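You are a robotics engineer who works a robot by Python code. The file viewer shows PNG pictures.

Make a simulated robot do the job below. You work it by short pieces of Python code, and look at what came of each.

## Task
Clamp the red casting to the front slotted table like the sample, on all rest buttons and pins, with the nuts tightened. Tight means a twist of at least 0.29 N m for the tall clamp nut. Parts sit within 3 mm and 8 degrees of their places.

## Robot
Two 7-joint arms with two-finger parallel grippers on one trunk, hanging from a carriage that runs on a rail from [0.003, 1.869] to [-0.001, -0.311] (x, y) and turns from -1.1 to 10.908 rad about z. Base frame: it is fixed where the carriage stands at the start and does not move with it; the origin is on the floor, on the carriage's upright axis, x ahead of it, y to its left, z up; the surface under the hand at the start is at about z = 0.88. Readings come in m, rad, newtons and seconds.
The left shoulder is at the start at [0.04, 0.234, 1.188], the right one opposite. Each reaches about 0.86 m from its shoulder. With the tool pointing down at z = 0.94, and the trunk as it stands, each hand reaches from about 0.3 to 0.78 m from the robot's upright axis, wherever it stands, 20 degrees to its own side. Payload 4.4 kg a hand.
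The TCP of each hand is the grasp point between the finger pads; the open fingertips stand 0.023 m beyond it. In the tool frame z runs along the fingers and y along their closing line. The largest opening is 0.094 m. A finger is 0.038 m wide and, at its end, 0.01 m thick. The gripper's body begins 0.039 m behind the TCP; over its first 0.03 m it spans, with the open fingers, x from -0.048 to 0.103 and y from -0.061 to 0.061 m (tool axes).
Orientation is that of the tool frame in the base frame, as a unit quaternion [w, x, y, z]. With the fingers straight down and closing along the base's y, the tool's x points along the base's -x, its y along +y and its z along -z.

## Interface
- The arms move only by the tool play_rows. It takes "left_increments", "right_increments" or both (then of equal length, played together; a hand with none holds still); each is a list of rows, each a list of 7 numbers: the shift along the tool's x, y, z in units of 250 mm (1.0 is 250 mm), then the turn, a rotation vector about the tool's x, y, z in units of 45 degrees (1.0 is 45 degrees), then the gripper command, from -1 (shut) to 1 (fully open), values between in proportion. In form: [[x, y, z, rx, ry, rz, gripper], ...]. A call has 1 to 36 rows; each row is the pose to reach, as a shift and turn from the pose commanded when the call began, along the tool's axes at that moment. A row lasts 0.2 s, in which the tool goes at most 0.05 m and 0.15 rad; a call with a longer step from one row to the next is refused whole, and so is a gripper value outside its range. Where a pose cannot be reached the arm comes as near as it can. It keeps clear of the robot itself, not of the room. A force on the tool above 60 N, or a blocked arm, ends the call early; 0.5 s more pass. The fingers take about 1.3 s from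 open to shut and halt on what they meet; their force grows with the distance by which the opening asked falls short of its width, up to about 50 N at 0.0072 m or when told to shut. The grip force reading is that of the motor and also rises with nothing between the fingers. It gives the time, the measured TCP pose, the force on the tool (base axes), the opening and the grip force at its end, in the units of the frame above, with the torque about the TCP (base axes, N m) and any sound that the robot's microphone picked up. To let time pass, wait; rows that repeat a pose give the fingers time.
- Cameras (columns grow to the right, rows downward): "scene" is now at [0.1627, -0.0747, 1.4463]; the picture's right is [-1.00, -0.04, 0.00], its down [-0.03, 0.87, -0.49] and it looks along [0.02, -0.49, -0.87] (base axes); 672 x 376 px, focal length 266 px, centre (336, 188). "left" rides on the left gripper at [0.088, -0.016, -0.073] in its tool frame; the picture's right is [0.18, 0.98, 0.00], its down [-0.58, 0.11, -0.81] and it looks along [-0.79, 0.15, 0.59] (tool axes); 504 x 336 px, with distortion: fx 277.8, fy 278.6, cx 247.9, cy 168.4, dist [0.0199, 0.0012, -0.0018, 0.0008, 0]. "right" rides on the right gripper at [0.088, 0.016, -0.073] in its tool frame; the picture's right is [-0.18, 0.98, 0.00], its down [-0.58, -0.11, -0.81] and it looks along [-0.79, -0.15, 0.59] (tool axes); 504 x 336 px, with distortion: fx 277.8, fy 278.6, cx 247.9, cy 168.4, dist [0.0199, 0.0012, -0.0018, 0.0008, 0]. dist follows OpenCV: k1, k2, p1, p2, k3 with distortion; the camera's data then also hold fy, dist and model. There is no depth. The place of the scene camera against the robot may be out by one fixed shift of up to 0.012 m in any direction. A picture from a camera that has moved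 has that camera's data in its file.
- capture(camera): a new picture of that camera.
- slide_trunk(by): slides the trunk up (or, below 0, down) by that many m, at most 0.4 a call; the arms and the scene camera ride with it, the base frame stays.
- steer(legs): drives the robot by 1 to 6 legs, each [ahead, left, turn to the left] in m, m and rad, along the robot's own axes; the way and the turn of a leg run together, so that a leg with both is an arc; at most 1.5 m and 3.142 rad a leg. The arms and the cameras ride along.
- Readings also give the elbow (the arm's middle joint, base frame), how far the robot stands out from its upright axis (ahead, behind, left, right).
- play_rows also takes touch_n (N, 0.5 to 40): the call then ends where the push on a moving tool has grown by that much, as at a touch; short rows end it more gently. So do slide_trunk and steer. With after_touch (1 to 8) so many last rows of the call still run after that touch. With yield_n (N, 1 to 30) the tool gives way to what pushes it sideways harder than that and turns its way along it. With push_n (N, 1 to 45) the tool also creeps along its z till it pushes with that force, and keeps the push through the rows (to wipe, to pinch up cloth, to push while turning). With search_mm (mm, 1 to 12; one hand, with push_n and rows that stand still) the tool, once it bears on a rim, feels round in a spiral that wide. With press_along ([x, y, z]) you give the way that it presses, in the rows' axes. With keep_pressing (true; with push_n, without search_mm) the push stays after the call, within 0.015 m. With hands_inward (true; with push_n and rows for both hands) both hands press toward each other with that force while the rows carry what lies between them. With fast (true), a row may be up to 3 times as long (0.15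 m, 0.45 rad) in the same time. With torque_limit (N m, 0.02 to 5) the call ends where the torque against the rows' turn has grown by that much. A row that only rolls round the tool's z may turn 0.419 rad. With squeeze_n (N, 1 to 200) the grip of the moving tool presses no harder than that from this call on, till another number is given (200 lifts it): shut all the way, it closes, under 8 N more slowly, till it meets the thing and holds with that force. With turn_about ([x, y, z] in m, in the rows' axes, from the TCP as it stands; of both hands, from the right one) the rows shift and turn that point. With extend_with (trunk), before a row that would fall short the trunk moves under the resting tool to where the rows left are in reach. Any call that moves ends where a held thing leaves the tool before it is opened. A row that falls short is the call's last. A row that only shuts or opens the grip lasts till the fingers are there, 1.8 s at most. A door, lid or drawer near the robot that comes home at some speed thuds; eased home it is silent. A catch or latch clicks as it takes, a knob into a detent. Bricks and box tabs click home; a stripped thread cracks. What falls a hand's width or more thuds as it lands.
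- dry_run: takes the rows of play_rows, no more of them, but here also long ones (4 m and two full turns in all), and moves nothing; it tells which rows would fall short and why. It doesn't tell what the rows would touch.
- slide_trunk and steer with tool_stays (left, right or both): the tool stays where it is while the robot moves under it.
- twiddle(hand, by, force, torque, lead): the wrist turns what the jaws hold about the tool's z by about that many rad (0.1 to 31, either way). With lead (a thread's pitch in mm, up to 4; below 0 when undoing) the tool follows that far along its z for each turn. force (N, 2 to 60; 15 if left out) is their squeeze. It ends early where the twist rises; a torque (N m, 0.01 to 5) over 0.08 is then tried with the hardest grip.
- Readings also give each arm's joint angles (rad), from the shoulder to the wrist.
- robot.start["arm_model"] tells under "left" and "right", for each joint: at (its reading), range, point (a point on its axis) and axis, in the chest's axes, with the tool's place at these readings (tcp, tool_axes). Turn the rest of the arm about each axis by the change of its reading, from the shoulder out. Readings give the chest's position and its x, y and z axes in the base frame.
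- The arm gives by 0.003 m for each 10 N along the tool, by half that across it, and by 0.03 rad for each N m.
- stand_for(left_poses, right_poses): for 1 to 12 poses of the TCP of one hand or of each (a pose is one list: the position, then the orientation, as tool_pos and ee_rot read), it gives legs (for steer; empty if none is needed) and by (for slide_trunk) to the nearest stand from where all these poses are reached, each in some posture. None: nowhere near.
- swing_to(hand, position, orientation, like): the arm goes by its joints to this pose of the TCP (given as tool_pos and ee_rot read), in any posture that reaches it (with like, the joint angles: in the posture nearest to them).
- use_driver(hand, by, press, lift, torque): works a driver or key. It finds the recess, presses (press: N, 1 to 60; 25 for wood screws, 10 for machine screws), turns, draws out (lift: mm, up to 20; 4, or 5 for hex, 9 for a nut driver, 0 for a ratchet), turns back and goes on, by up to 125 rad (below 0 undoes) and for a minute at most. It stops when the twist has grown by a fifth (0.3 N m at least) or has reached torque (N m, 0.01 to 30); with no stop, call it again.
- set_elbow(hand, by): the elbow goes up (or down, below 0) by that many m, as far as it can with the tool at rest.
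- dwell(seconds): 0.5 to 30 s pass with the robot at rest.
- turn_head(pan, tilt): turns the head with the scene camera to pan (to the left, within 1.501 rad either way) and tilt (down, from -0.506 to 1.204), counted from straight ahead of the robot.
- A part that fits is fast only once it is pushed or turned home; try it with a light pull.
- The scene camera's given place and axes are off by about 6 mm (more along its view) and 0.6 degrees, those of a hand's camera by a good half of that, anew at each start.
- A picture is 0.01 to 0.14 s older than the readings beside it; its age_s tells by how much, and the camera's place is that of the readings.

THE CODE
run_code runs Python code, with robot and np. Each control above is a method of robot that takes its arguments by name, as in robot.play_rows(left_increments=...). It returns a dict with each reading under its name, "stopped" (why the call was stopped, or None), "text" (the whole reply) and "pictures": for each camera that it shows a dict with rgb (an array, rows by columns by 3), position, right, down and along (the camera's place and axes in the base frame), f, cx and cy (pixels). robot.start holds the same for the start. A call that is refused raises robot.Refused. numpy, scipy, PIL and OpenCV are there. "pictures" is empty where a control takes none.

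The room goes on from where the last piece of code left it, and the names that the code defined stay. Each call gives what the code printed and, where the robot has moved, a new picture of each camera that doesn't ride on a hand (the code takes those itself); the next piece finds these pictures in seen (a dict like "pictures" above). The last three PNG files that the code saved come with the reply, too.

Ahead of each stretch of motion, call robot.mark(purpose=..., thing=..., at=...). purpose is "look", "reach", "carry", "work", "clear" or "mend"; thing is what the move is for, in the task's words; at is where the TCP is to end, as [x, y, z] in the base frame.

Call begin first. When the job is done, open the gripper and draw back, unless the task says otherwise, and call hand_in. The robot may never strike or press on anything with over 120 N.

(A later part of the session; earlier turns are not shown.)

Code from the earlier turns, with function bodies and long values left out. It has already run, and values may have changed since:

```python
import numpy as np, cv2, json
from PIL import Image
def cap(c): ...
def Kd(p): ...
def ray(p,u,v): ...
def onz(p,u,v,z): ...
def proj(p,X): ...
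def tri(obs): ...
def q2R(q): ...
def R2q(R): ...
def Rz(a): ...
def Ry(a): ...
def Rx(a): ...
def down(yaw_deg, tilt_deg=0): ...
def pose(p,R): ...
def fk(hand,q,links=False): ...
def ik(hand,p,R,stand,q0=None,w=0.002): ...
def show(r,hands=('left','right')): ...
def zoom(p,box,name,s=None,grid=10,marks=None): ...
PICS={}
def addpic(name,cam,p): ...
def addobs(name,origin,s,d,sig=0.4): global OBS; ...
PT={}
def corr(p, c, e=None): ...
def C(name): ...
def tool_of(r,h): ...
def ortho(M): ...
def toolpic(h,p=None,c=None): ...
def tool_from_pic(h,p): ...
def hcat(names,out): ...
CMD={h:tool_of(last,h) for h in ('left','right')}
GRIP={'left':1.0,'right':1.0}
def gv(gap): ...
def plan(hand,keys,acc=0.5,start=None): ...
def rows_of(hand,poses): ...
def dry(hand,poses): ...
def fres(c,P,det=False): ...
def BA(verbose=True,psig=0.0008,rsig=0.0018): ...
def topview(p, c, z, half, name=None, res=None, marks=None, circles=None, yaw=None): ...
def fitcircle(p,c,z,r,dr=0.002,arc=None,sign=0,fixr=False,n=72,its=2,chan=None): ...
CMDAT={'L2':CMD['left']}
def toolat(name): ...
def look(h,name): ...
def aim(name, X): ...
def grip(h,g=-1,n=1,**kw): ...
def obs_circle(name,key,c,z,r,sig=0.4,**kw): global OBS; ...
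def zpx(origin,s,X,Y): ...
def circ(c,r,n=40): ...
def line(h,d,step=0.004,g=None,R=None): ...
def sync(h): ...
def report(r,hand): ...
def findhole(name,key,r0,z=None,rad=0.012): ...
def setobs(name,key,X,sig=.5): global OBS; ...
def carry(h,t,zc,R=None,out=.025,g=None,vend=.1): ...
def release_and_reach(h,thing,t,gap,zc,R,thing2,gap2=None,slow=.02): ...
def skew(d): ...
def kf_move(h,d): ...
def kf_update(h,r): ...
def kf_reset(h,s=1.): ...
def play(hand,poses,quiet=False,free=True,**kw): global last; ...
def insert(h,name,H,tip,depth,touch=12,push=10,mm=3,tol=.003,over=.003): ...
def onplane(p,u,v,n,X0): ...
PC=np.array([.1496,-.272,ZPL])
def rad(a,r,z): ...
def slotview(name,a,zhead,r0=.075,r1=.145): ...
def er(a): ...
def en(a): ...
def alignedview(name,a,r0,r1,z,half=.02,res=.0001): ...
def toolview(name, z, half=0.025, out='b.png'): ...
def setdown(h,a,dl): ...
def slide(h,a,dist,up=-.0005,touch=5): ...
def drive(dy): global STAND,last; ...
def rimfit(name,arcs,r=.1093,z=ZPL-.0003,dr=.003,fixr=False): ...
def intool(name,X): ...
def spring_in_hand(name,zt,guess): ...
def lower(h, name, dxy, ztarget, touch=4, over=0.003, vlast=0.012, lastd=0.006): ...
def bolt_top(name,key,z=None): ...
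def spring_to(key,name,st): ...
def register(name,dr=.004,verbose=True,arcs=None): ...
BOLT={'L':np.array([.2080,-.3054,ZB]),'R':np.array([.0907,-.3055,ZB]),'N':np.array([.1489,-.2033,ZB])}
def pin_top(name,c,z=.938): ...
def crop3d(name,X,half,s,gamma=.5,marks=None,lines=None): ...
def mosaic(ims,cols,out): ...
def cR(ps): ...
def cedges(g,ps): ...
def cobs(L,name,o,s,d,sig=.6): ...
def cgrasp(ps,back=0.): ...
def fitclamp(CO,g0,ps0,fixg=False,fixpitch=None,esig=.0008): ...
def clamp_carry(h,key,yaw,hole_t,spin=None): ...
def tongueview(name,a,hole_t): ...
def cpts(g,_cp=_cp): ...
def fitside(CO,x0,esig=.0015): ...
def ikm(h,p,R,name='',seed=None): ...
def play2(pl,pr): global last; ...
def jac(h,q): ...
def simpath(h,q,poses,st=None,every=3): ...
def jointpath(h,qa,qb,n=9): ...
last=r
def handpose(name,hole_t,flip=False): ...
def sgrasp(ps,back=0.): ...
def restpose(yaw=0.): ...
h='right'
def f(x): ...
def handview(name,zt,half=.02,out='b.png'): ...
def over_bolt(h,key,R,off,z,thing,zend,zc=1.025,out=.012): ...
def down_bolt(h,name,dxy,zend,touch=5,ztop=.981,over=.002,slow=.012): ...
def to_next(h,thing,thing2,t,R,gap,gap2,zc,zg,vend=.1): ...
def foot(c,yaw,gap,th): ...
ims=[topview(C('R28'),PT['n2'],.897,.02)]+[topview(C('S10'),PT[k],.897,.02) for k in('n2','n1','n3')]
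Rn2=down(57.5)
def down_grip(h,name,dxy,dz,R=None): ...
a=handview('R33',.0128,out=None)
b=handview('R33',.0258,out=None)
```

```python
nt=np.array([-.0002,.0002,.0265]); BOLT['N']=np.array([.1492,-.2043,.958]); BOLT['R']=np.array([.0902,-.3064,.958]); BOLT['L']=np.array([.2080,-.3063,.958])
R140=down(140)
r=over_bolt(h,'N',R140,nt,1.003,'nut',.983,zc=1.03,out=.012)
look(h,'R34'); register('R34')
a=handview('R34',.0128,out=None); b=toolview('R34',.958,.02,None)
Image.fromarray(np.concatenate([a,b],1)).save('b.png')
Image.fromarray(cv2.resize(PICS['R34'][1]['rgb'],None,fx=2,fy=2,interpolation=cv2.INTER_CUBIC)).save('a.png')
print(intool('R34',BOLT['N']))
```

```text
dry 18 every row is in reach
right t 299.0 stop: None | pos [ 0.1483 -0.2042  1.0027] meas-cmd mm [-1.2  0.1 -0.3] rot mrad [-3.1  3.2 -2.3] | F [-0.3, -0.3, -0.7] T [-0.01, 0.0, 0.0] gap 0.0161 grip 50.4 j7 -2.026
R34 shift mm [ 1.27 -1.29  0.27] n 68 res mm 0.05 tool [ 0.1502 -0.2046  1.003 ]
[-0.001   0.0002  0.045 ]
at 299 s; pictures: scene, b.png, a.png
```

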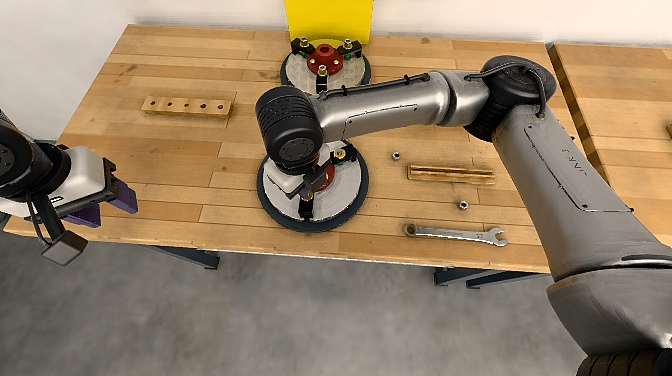

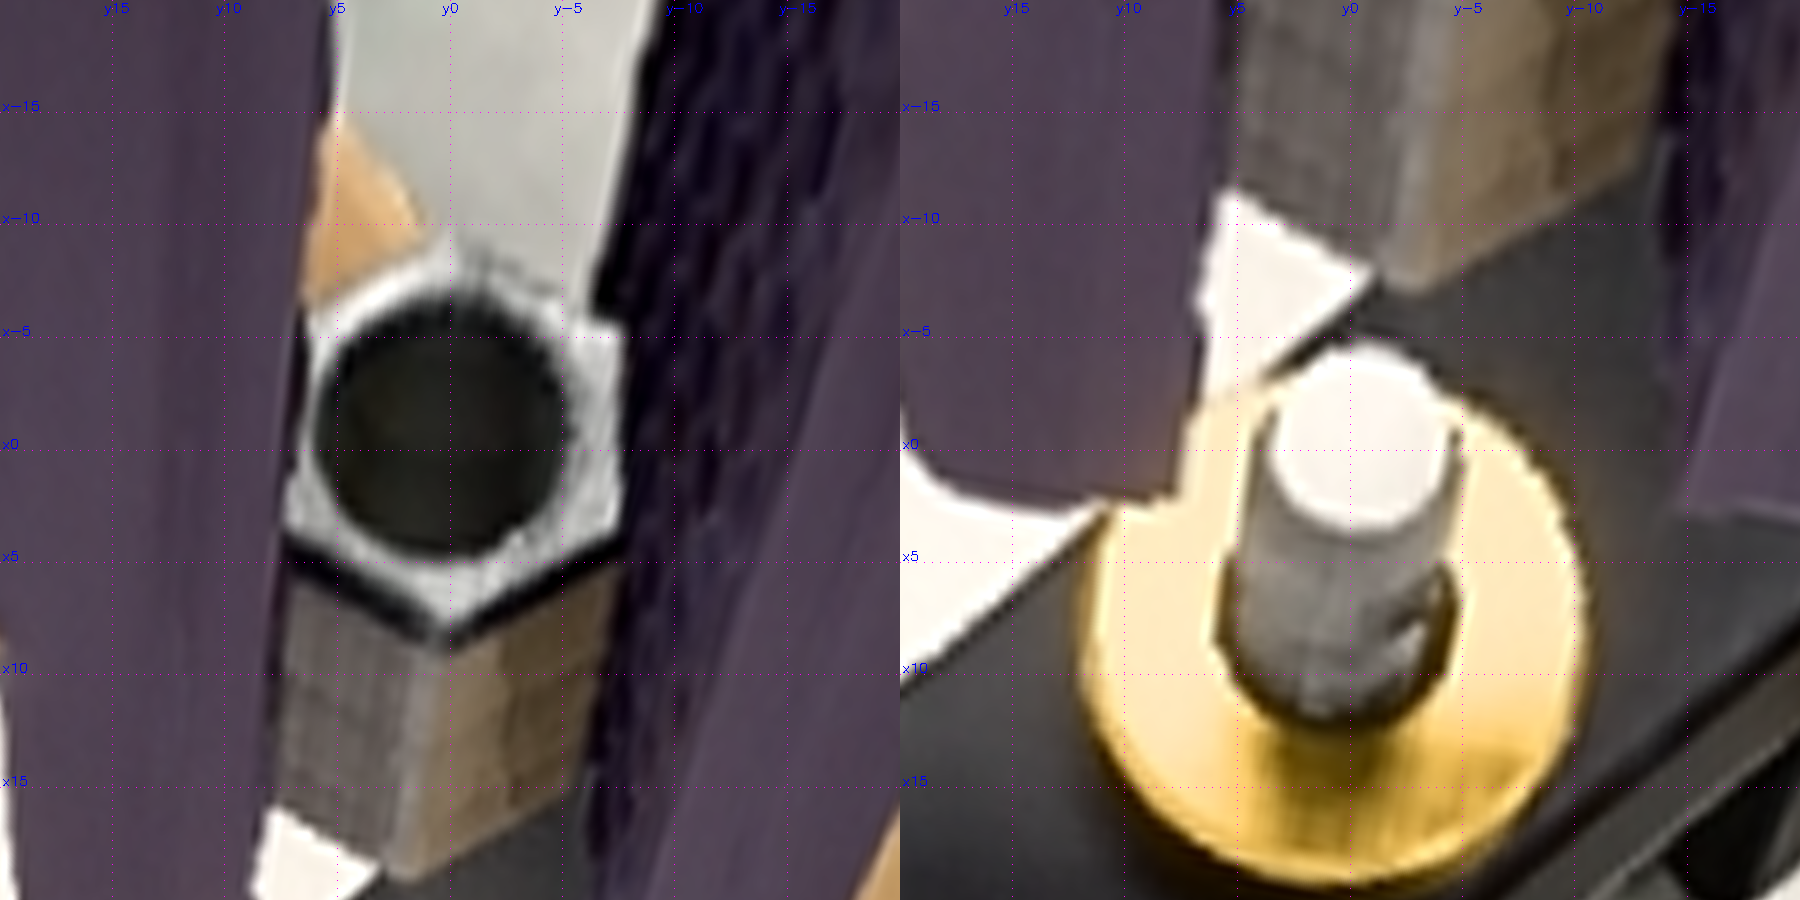

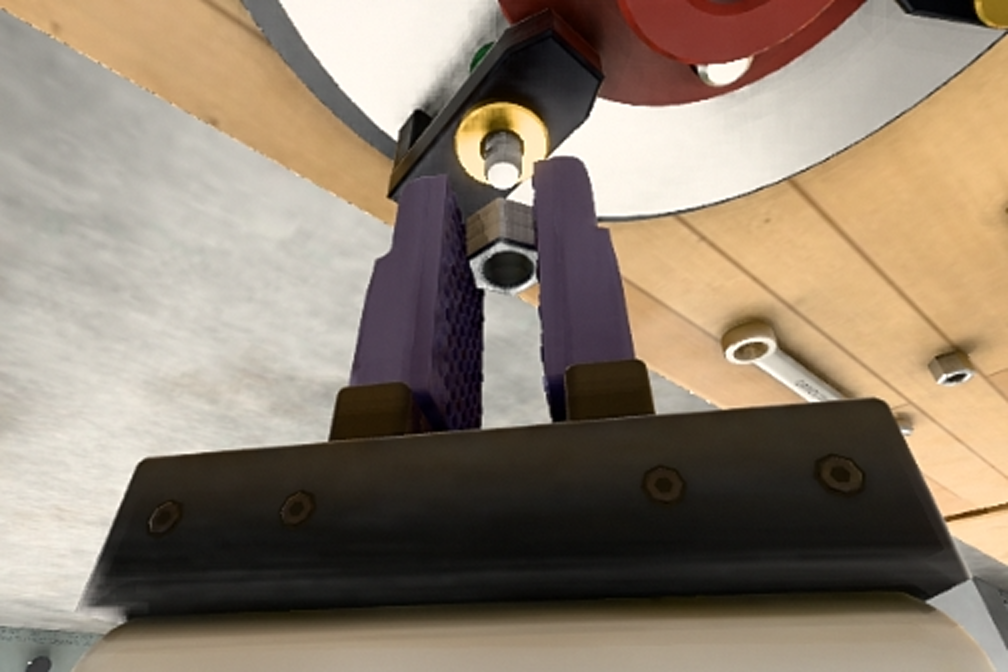

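```python
def nut_down(h,name,dxy,zend=.977,touch=4):
    tp,tR=toolat(name); c=CMDAT[name][0]+tR@np.r_[dxy,0]; c[2]=CMDAT[name][0][2]; Z=lambda z:c+[0,0,z-tp[2]]
    ks=[dict(p=Z(tp[2]-.008),v=.025,r=.003),dict(p=Z(.987),v=.025,r=0),dict(p=Z(zend),v=.01)]
    r=play(h,plan(h,ks),touch_n=touch,free=False); return r
r=nut_down(h,'R34',(-.0003,-.00065))
look(h,'R35'); register('R35')
a=handview('R35',.0128,out=None); b=toolview('R35',.945,.02,None)
Image.fromarray(np.concatenate([a,b],1)).save('b.png')
```

```text
right t 300.9 stop: stopped in row 7 (right hand): the force on the tool changed by as much as was asked; the commanded pose now lies on the row's line, as far along as the tool got | pos [ 0.1491 -0.2037  0.9855] meas-cmd mm [-0.3 -0.1  0. ] rot mrad [-5.3  1.7  2.4] | F [-0.6, 0.1, 0.9] T [0.03, -0.04, 0.02] gap 0.0161 grip 50.2 j7 -2.039
R35 shift mm [ 1.85  0.06 -1.11] n 55 res mm 0.08 tool [ 0.1501 -0.2037  0.9855]
at 301 s; pictures: scene, b.png
```

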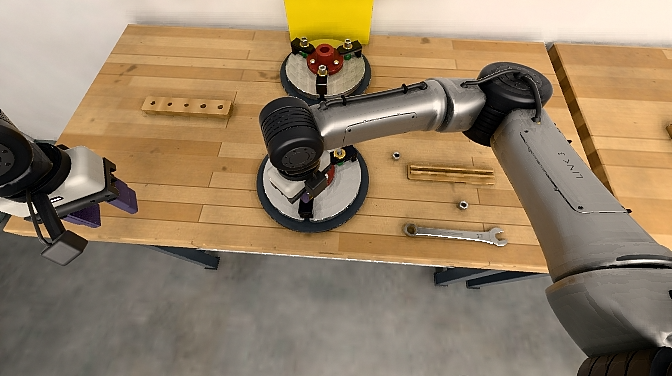

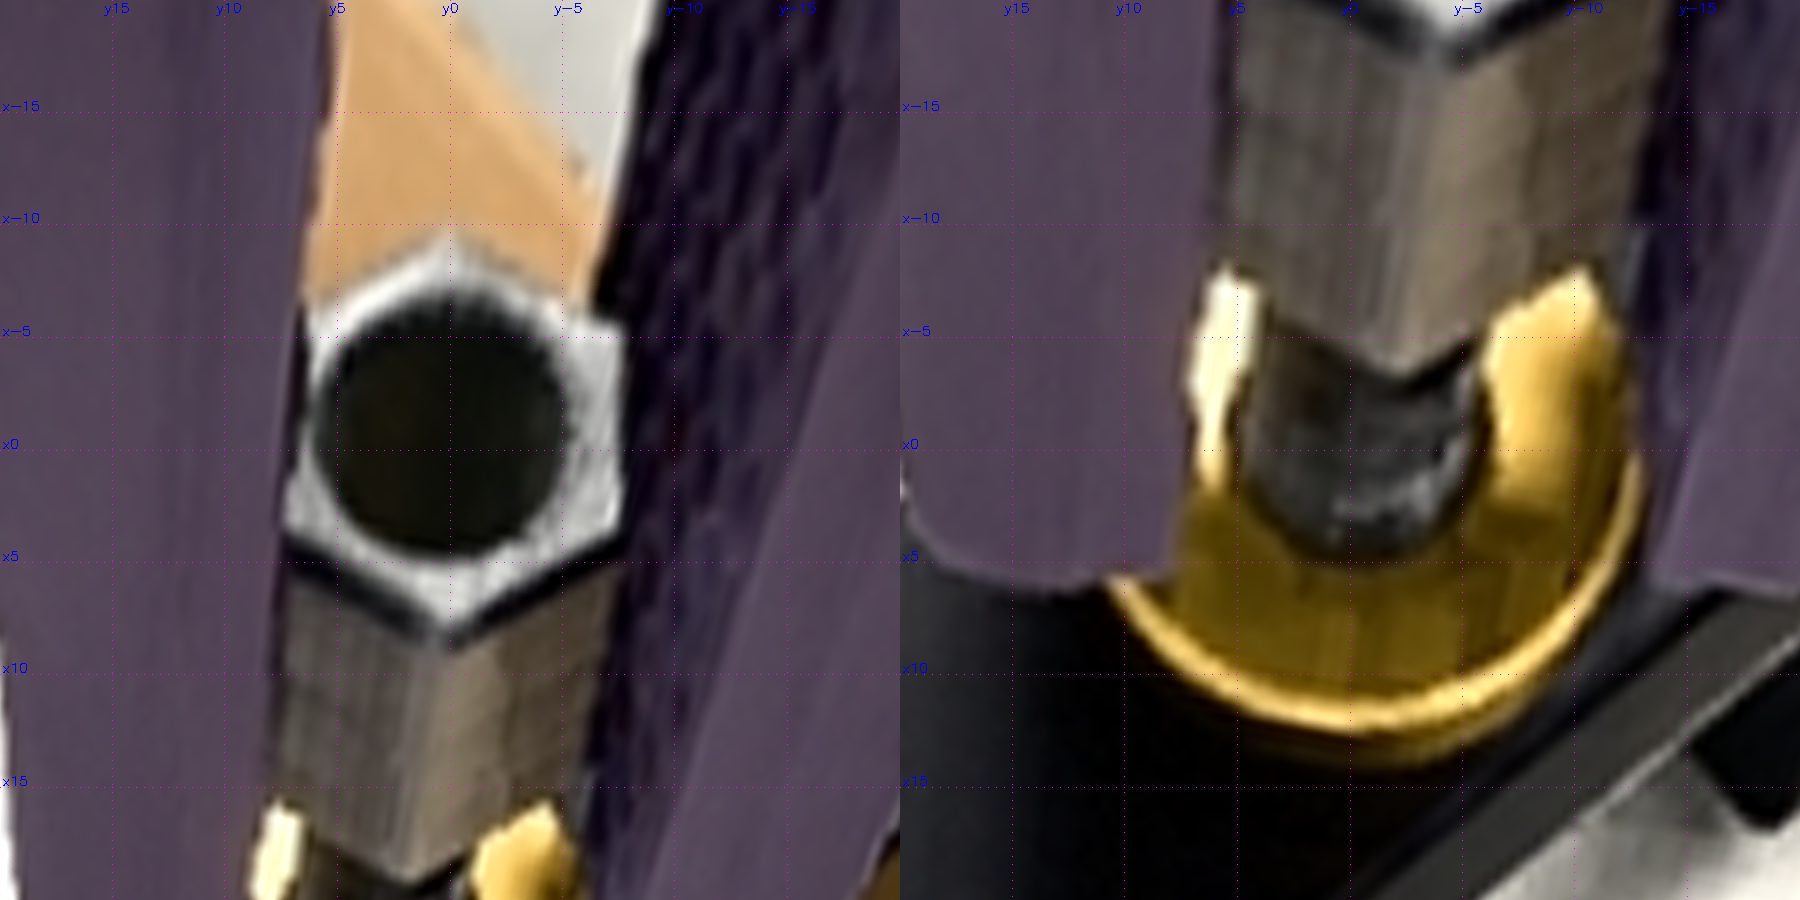

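```python
def roll_rows(ang,n,g=-1,dz=0):
    u=np.arange(1,n+1)/n
    return [[0,0,float(dz*k/.25),0,0,float(ang*k/(np.pi/4)),g] for k in u]
def after(r,h):
    global last
    last=r; sync(h); kf_reset(h); report(r,h)
robot.mark(purpose='work',thing='nut',at=[float(BOLT['N'][0]),float(BOLT['N'][1]),.971])
r=robot.play_rows(right_increments=roll_rows(2.6,8),push_n=4,torque_limit=.15); after(r,h); print(r['text'][:600])
look(h,'R36'); register('R36')
a=handview('R36',.0128,out=None); b=toolview('R36',.945,.02,None)
Image.fromarray(np.concatenate([a,b],1)).save('b.png')
```

```text
right t 303.0 stop: None | pos [ 0.1475 -0.2024  0.9774] meas-cmd mm [-1.   0.7 -0.5] rot mrad [ 0.2 -0.2 -1.2] | F [-3.0, 2.7, 5.6] T [0.12, 0.15, 0.04] gap 0.0161 grip 50.3 j7 0.518
time: 303.0
left_tool_pos: [0.4212, -0.1118, 1.0798]
left_ee_rot: [-0.001, 0.516, 0.857, 0.0]
left_contact_force: [-0.7, 0.9, -0.3]
left_wrist_torque: [0.0, -0.02, -0.03]
left_finger_gap: 0.0426
left_grip_force: 0.1
left_joint angles: [1.504, 0.846, -1.337, 1.958, 1.602, -1.758, 1.112]
left_elbow: [0.5835, 0.1673, 1.1824]
right_tool_pos: [0.1475, -0.2024, 0.9774]
right_ee_rot: [-0.001, 0.08, 0.997, 0.003]
right_contact_force: [-3.0, 2.7, 5.6]
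right_wrist_torque: [0.12, 0.15, 0.04]
right_finger_gap: 0.0161
right_grip_force: 50.3
right_joint angles: [1.148, 0.447, -1.223, 1.998, 1.285, -1.859, 0
R36 shift mm [-1.71  0.33  0.94] n 53 res mm 0.14 tool [ 0.1477 -0.2034  0.9793]
at 303 s; pictures: scene, b.png
```

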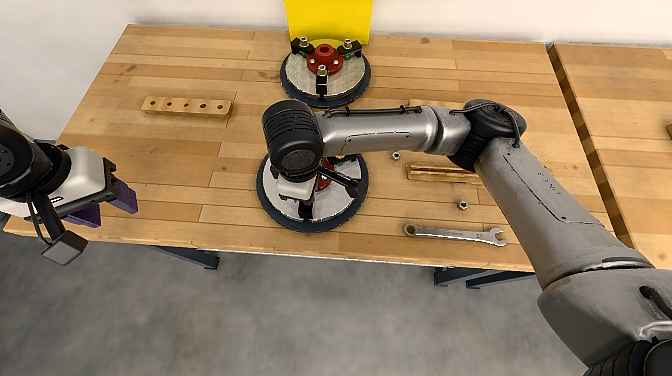

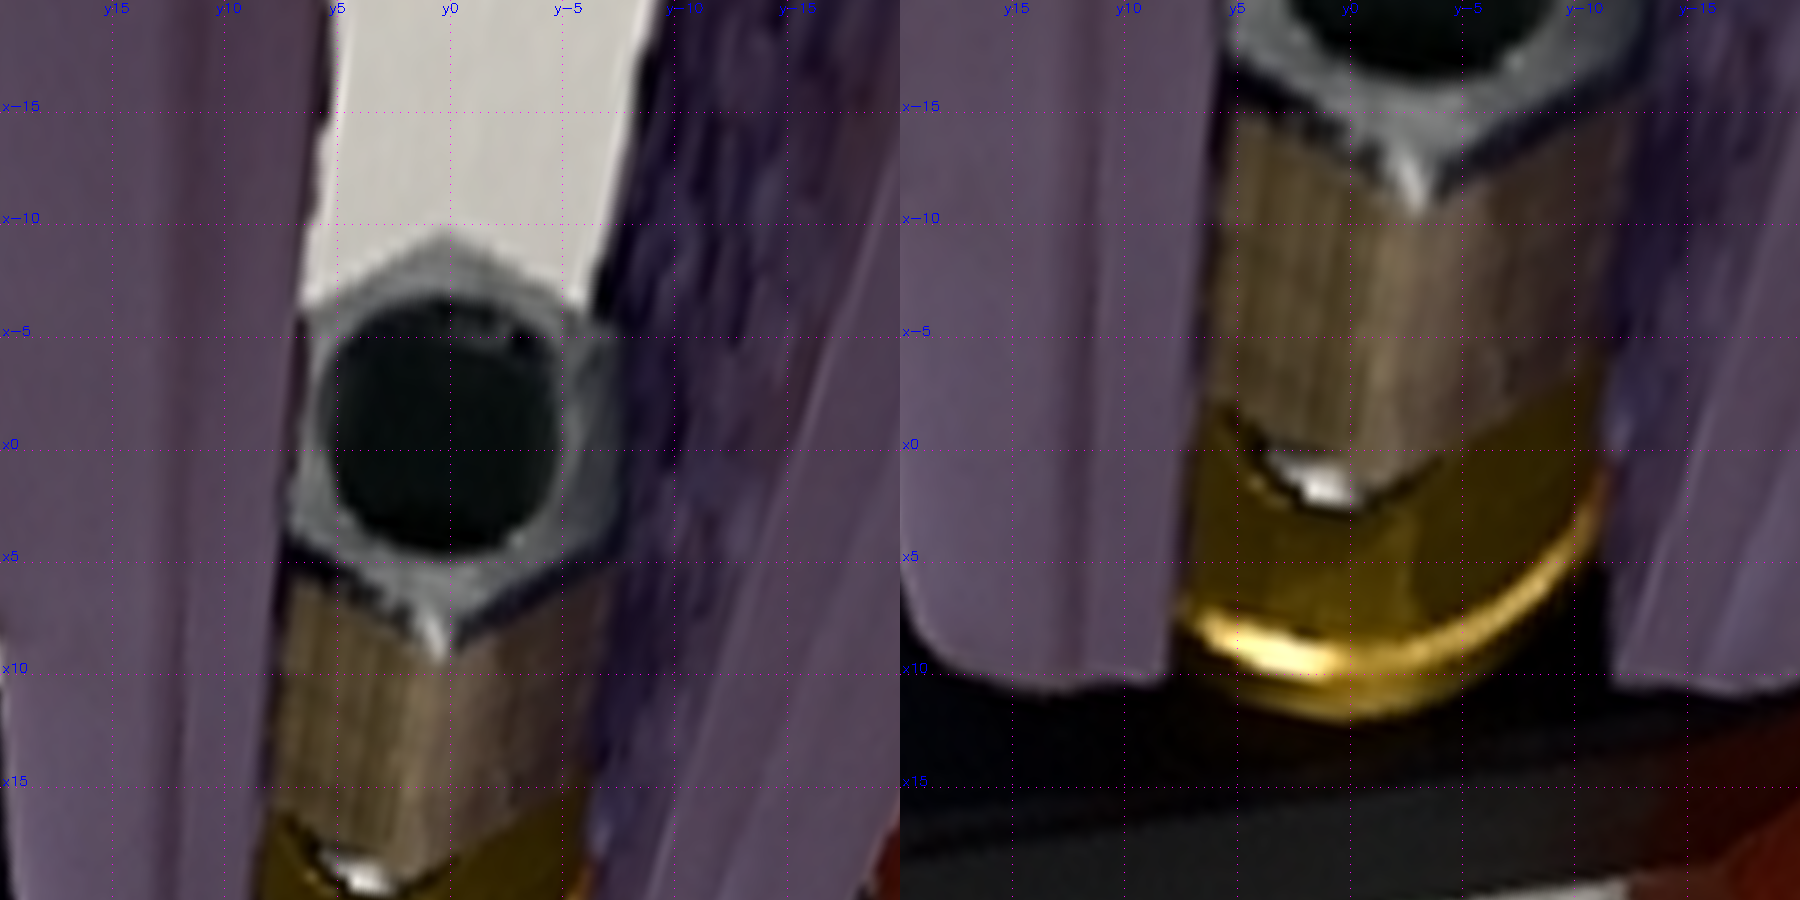

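```python
r=robot.capture(camera='right'); print(r['text'][:900])
Image.fromarray(cv2.resize(PICS['R36'][1]['rgb'],None,fx=2,fy=2,interpolation=cv2.INTER_CUBIC)).save('a.png')
```

```text
taken
at 303 s; pictures: a.png
```

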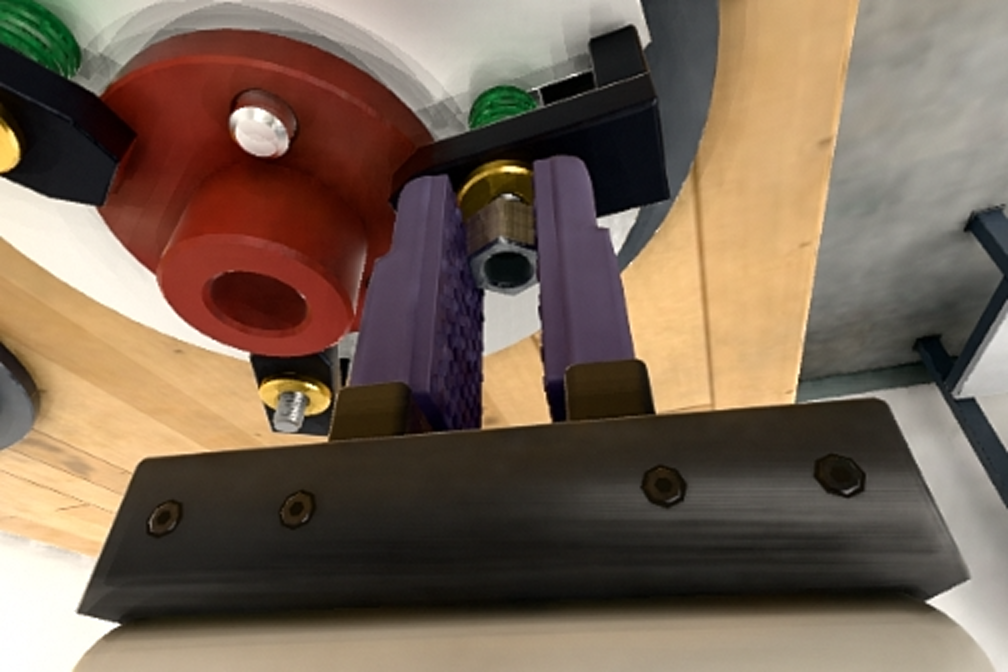

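```python
r=robot.twiddle(hand='right',by=12.6,force=15,lead=1.5); after(r,h); print(r['stopped']); print(r['text'][-700:])
look(h,'R37'); register('R37')
a=handview('R37',.0128,out=None); b=toolview('R37',.945,.02,None)
Image.fromarray(np.concatenate([a,b],1)).save('b.png')
Image.fromarray(cv2.resize(PICS['R37'][1]['rgb'],None,fx=2,fy=2,interpolation=cv2.INTER_CUBIC)).save('a.png')
```

```text
right t 348.8 stop: None | pos [ 0.1498 -0.2029  0.9773] meas-cmd mm [-0.3 -0.6  0.5] rot mrad [ 2.1  0.8 -0.5] | F [-0.8, -0.1, 0.8] T [-0.01, 0.01, -0.01] gap 0.0268 grip 0.0 j7 0.564
  + right_mean force [-0.18, 0.02, -0.07]
  + fingers rolled 12.601
  + strokes 6
None
5825, 0.1647, 1.1803]
right_tool_pos: [0.1498, -0.2029, 0.9773]
right_ee_rot: [0.004, 0.101, 0.995, -0.005]
right_contact_force: [-0.8, -0.1, 0.8]
right_mean force: [-0.18, 0.02, -0.07]
right_wrist_torque: [-0.01, 0.01, -0.01]
right_finger_gap: 0.0268
right_grip_force: 0.0
right_joint angles: [1.141, 0.445, -1.229, 2.005, 1.257, -1.854, 0.564]
right_elbow: [-0.1538, -0.2841, 1.0561]
trunk travel left (down, up): [-0.328, 0.442]
robot x, y, heading: [0.0011, 0.2098, -1.086]
stands out: [0.533, 0.094, 0.569, 0.441]
chest position: [0.0001, 0.2079, 1.193]
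chest axes: [[0.4677, -0.8839, 0.0], [0.8839, 0.4677, 0.0], [0.0, 0.0, 1.0]]
head pan, tilt: [-0.421, 1.15]
fingers rolled: 12.601
strokes: 6
R37 shift mm [-1.43 -0.94  0.78] n 61 res mm 0.14 tool [ 0.149  -0.2026  0.9771]
at 349 s; pictures: scene, b.png, a.png
```

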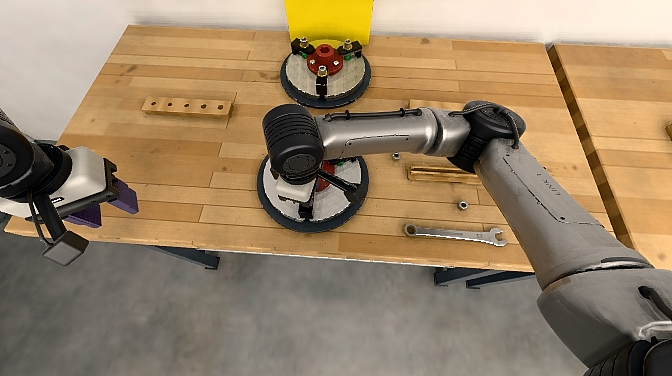

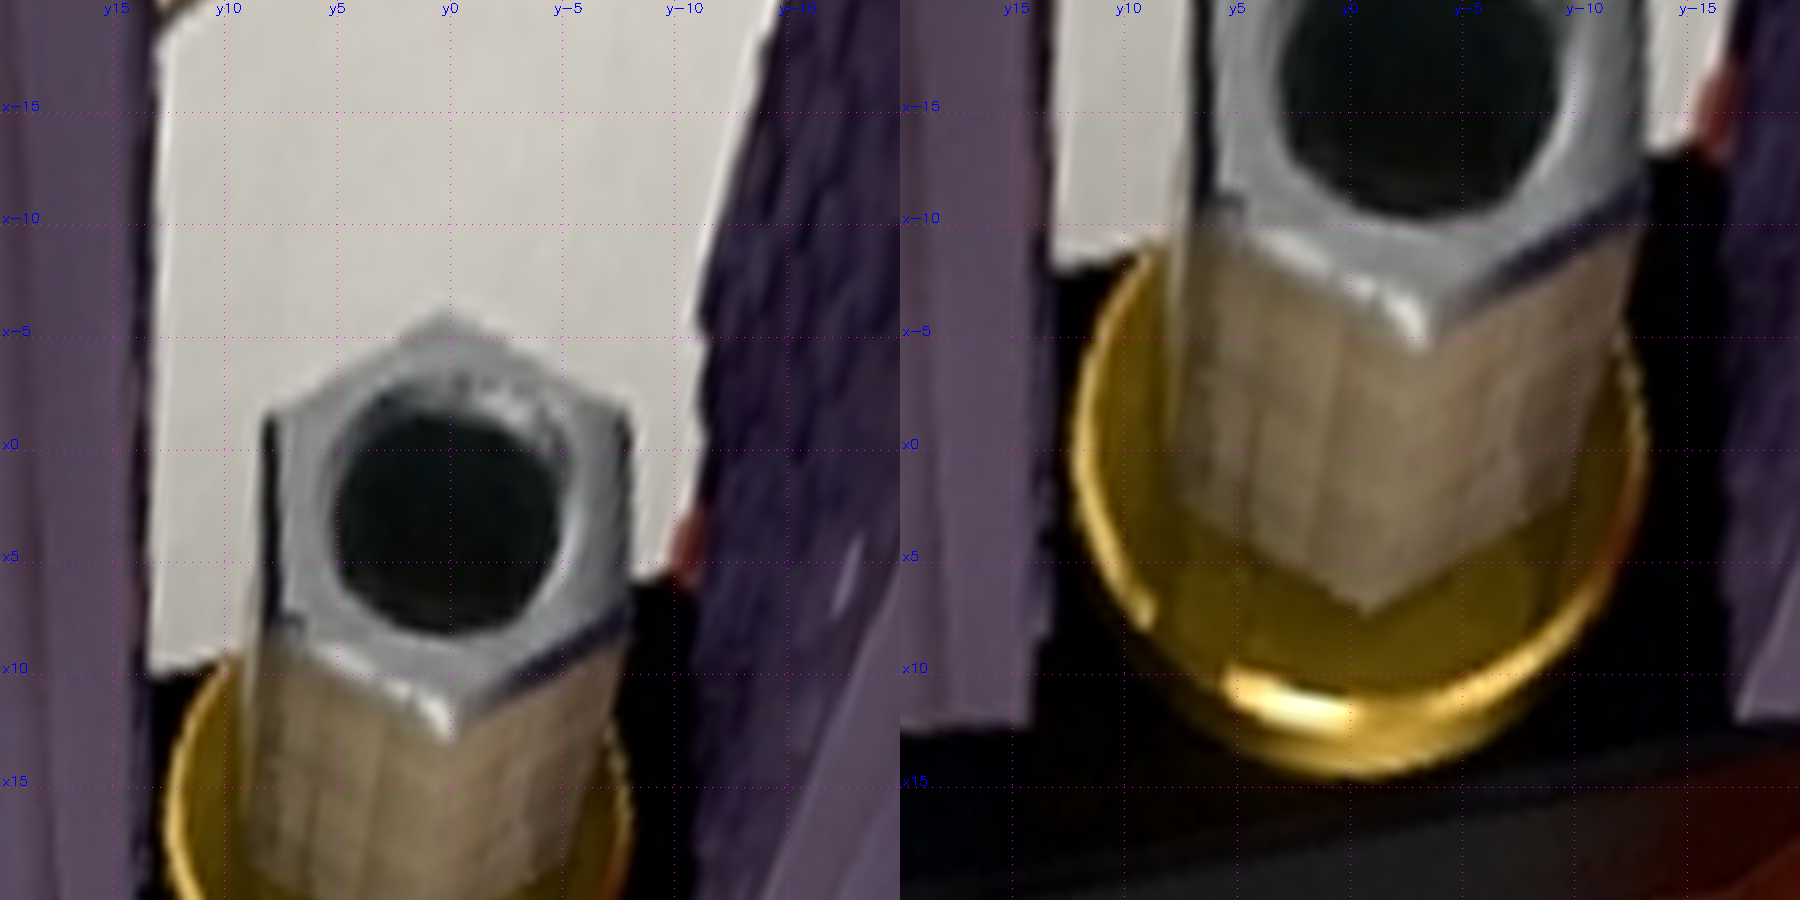

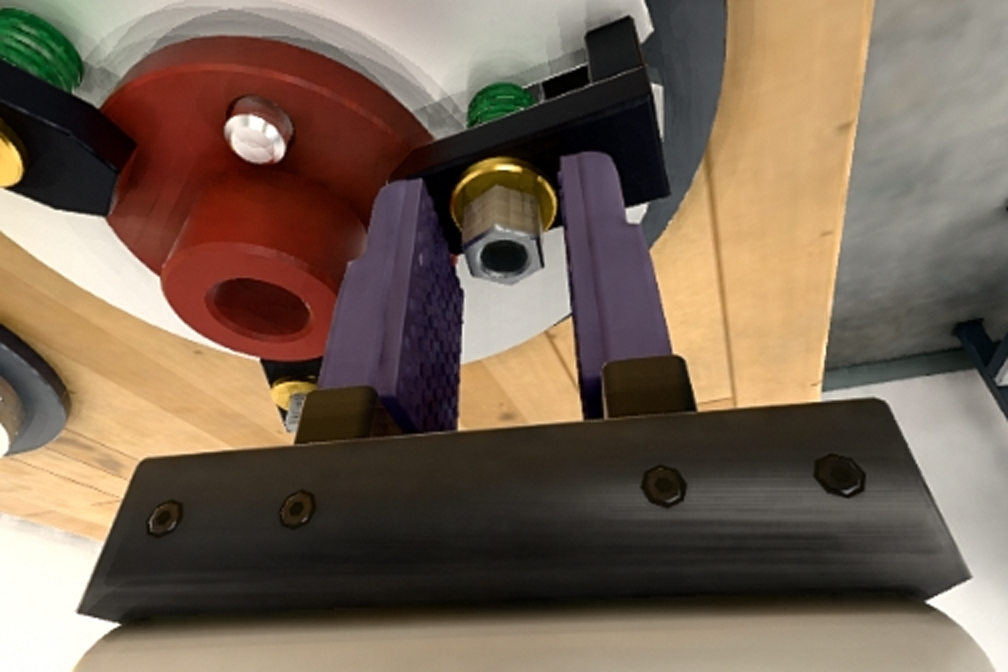

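```python
ims=[]
for n in ('R36','R37'):
    p=C(n)
    for rr,z in ((.0235,.958),(.0105,.958)):
        print(n,rr,fitcircle(p,PC,z,rr,dr=.003,its=4))
    print(n,'pin',fitcircle(p,PT['pR'],.938,.004,dr=.003,its=4))
    ims.append(topview(p,PC,.958,.035,circles=[(PC[0],PC[1],.024)]))
mosaic(ims,2,'a.png')
```

```text
R36 0.0235 (array([ 0.1484, -0.2717,  0.958 ]), np.float64(0.022633147429695757), 0.11697752318299247, 66)
R36 0.0105 (array([ 0.1471, -0.2704,  0.958 ]), np.float64(0.01172798773575932), 0.08885584232391514, 72)
R36 pin (array([ 0.1167, -0.2528,  0.938 ]), np.float64(0.004745718797155991), 0.08959303317223341, 70)
R37 0.0235 (array([ 0.1484, -0.2713,  0.958 ]), np.float64(0.022748067252696205), 0.1489336816943125, 63)
R37 0.0105 (array([ 0.1484, -0.2715,  0.958 ]), np.float64(0.013540268128818976), 0.10193855176815654, 68)
R37 pin (array([ 0.1167, -0.2526,  0.938 ]), np.float64(0.004737279263334961), 0.08044985051917052, 69)
at 349 s; pictures: a.png
```

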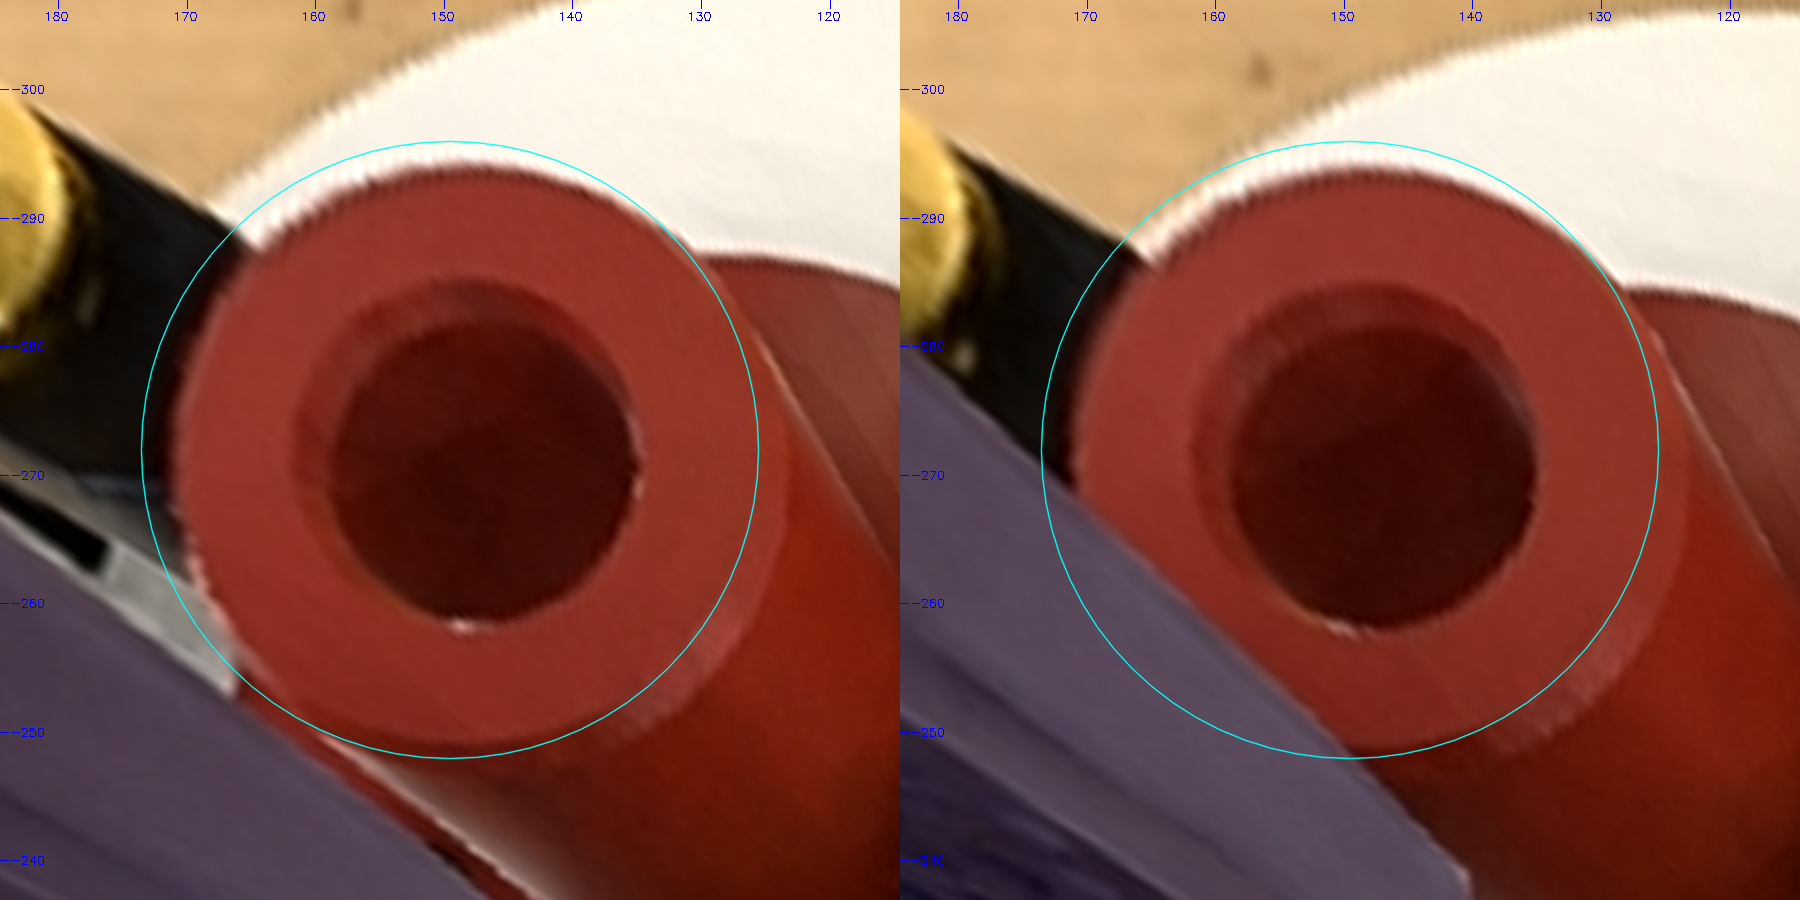

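```python
import datetime; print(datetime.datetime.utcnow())
GRIP[h]=gv(.0268)
r=robot.play_rows(right_increments=[[.0013/.25,.0001/.25,0,0,0,0,GRIP[h]]]); after(r,h)
look(h,'R38'); register('R38')
r=robot.twiddle(hand='right',by=25,force=15,lead=1.5); after(r,h); print(r['stopped']); print(r['text'][-200:])
look(h,'R39'); register('R39')
a=handview('R38',.0128,out=None); b=handview('R39',.0128,out=None); c=toolview('R39',.944,.02,None)
Image.fromarray(np.concatenate([a,b,c],1)).resize((1800,600)).save('b.png')
Image.fromarray(cv2.resize(PICS['R39'][1]['rgb'],None,fx=2,fy=2,interpolation=cv2.INTER_CUBIC)).save('a.png')
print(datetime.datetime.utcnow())
```

```text
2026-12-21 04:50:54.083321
right t 349.4 stop: None | pos [ 0.1486 -0.2048  0.9769] meas-cmd mm [-0.2 -0.4  0.7] rot mrad [ 0.1 -0.2  0. ] | F [0.1, -0.2, -0.6] T [-0.02, -0.01, 0.01] gap 0.0268 grip 0.0 j7 0.574
R38 shift mm [-0.59  0.42  1.75] n 63 res mm 0.12 tool [ 0.1484 -0.2036  0.9772]
right t 412.6 stop: it turns too hard, or the strokes slip, at about 0.28 N m | pos [ 0.1497 -0.2032  0.9769] meas-cmd mm [-0.5 -0.6  1. ] rot mrad [-1.   1.4 -0.9] | F [-1.3, 0.1, -0.2] T [0.01, 0.02, 0.02] gap 0.0268 grip 0.0 j7 -0.298
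  + right_mean force [-0.06, -0.1, 0.05]
  + fingers rolled 12.357
  + strokes 8
it turns too hard, or the strokes slip, at about 0.28 N m
es: [[0.4677, -0.8839, 0.0], [0.8839, 0.4677, 0.0], [0.0, 0.0, 1.0]]
head pan, tilt: [-0.421, 1.15]
fingers rolled: 12.357
strokes: 8
stopped: it turns too hard, or the strokes slip, at about 0.28 N m
R39 shift mm [-1.66 -1.21  0.51] n 46 res mm 0.1 tool [ 0.149  -0.2032  0.9755]
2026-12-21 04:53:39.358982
at 413 s; pictures: scene, b.png, a.png
```

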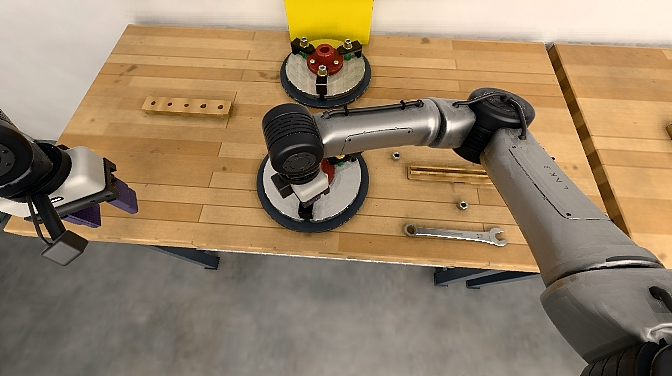

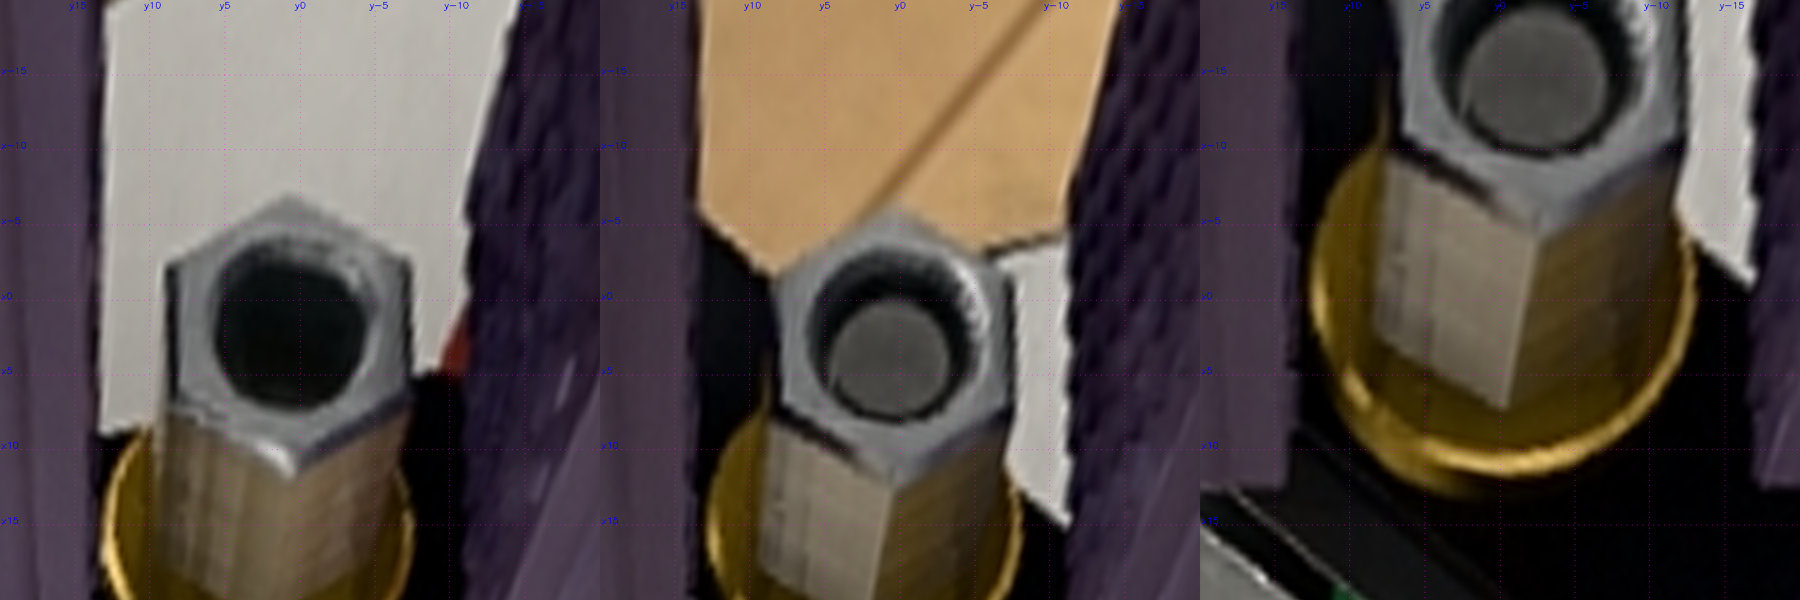

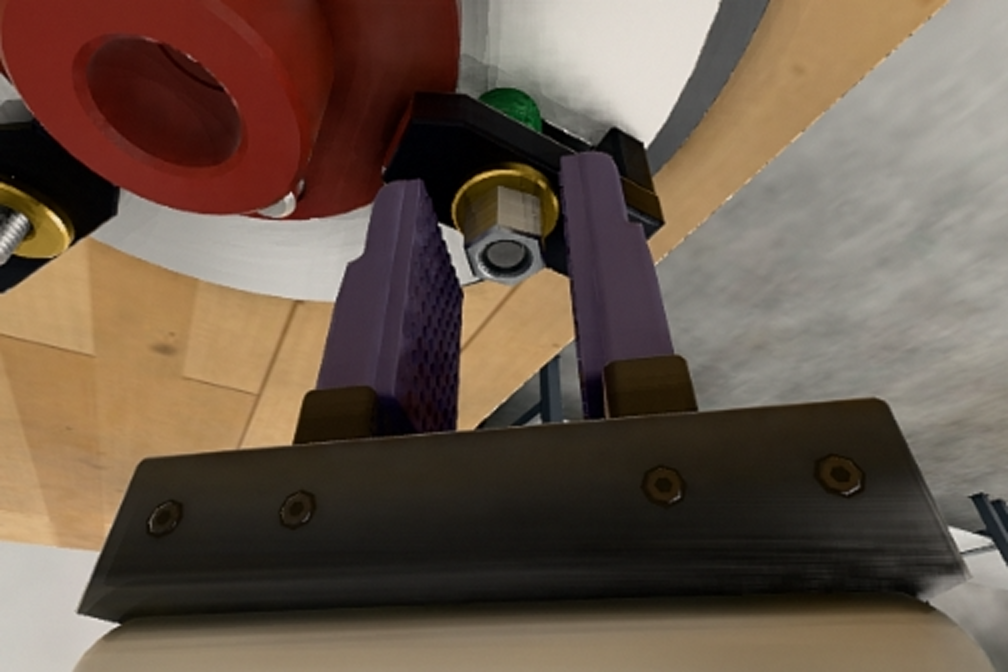

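```python
ims=[]
for k in ('n1','n3'):
    for n in ['R%d'%i for i in range(17,40)]:
        p=C(n); X=np.r_[PT[k][:2],.894]
        if (X-p['position'])@p['along']<.03: continue
        u,v=proj(p,X)[0]; d=np.linalg.norm(X-p['position'])
        if 12<u<492 and 10<v<215 and abs(np.arccos((X-p['position'])@p['along']/d))<.9: print(k,n,round(u),round(v),round(d,3)); ims.append((d,k,n))
out=[]
for k in('n1','n3'):
    for d,_,n in sorted([i for i in ims if i[1]==k])[:3]:
        im=topview(C(n),PT[k],.8935,.02); cv2.putText(im,k+' '+n,(350,880),0,1,(0,0,255),2); out.append(cv2.resize(im,(600,600),interpolation=cv2.INTER_AREA))
mosaic(out,3,'a.png')
```

```text
n1 R24 418 137 0.188
n1 R25 434 179 0.171
n3 R34 475 188 0.436
n3 R35 481 201 0.429
at 413 s; pictures: a.png
```

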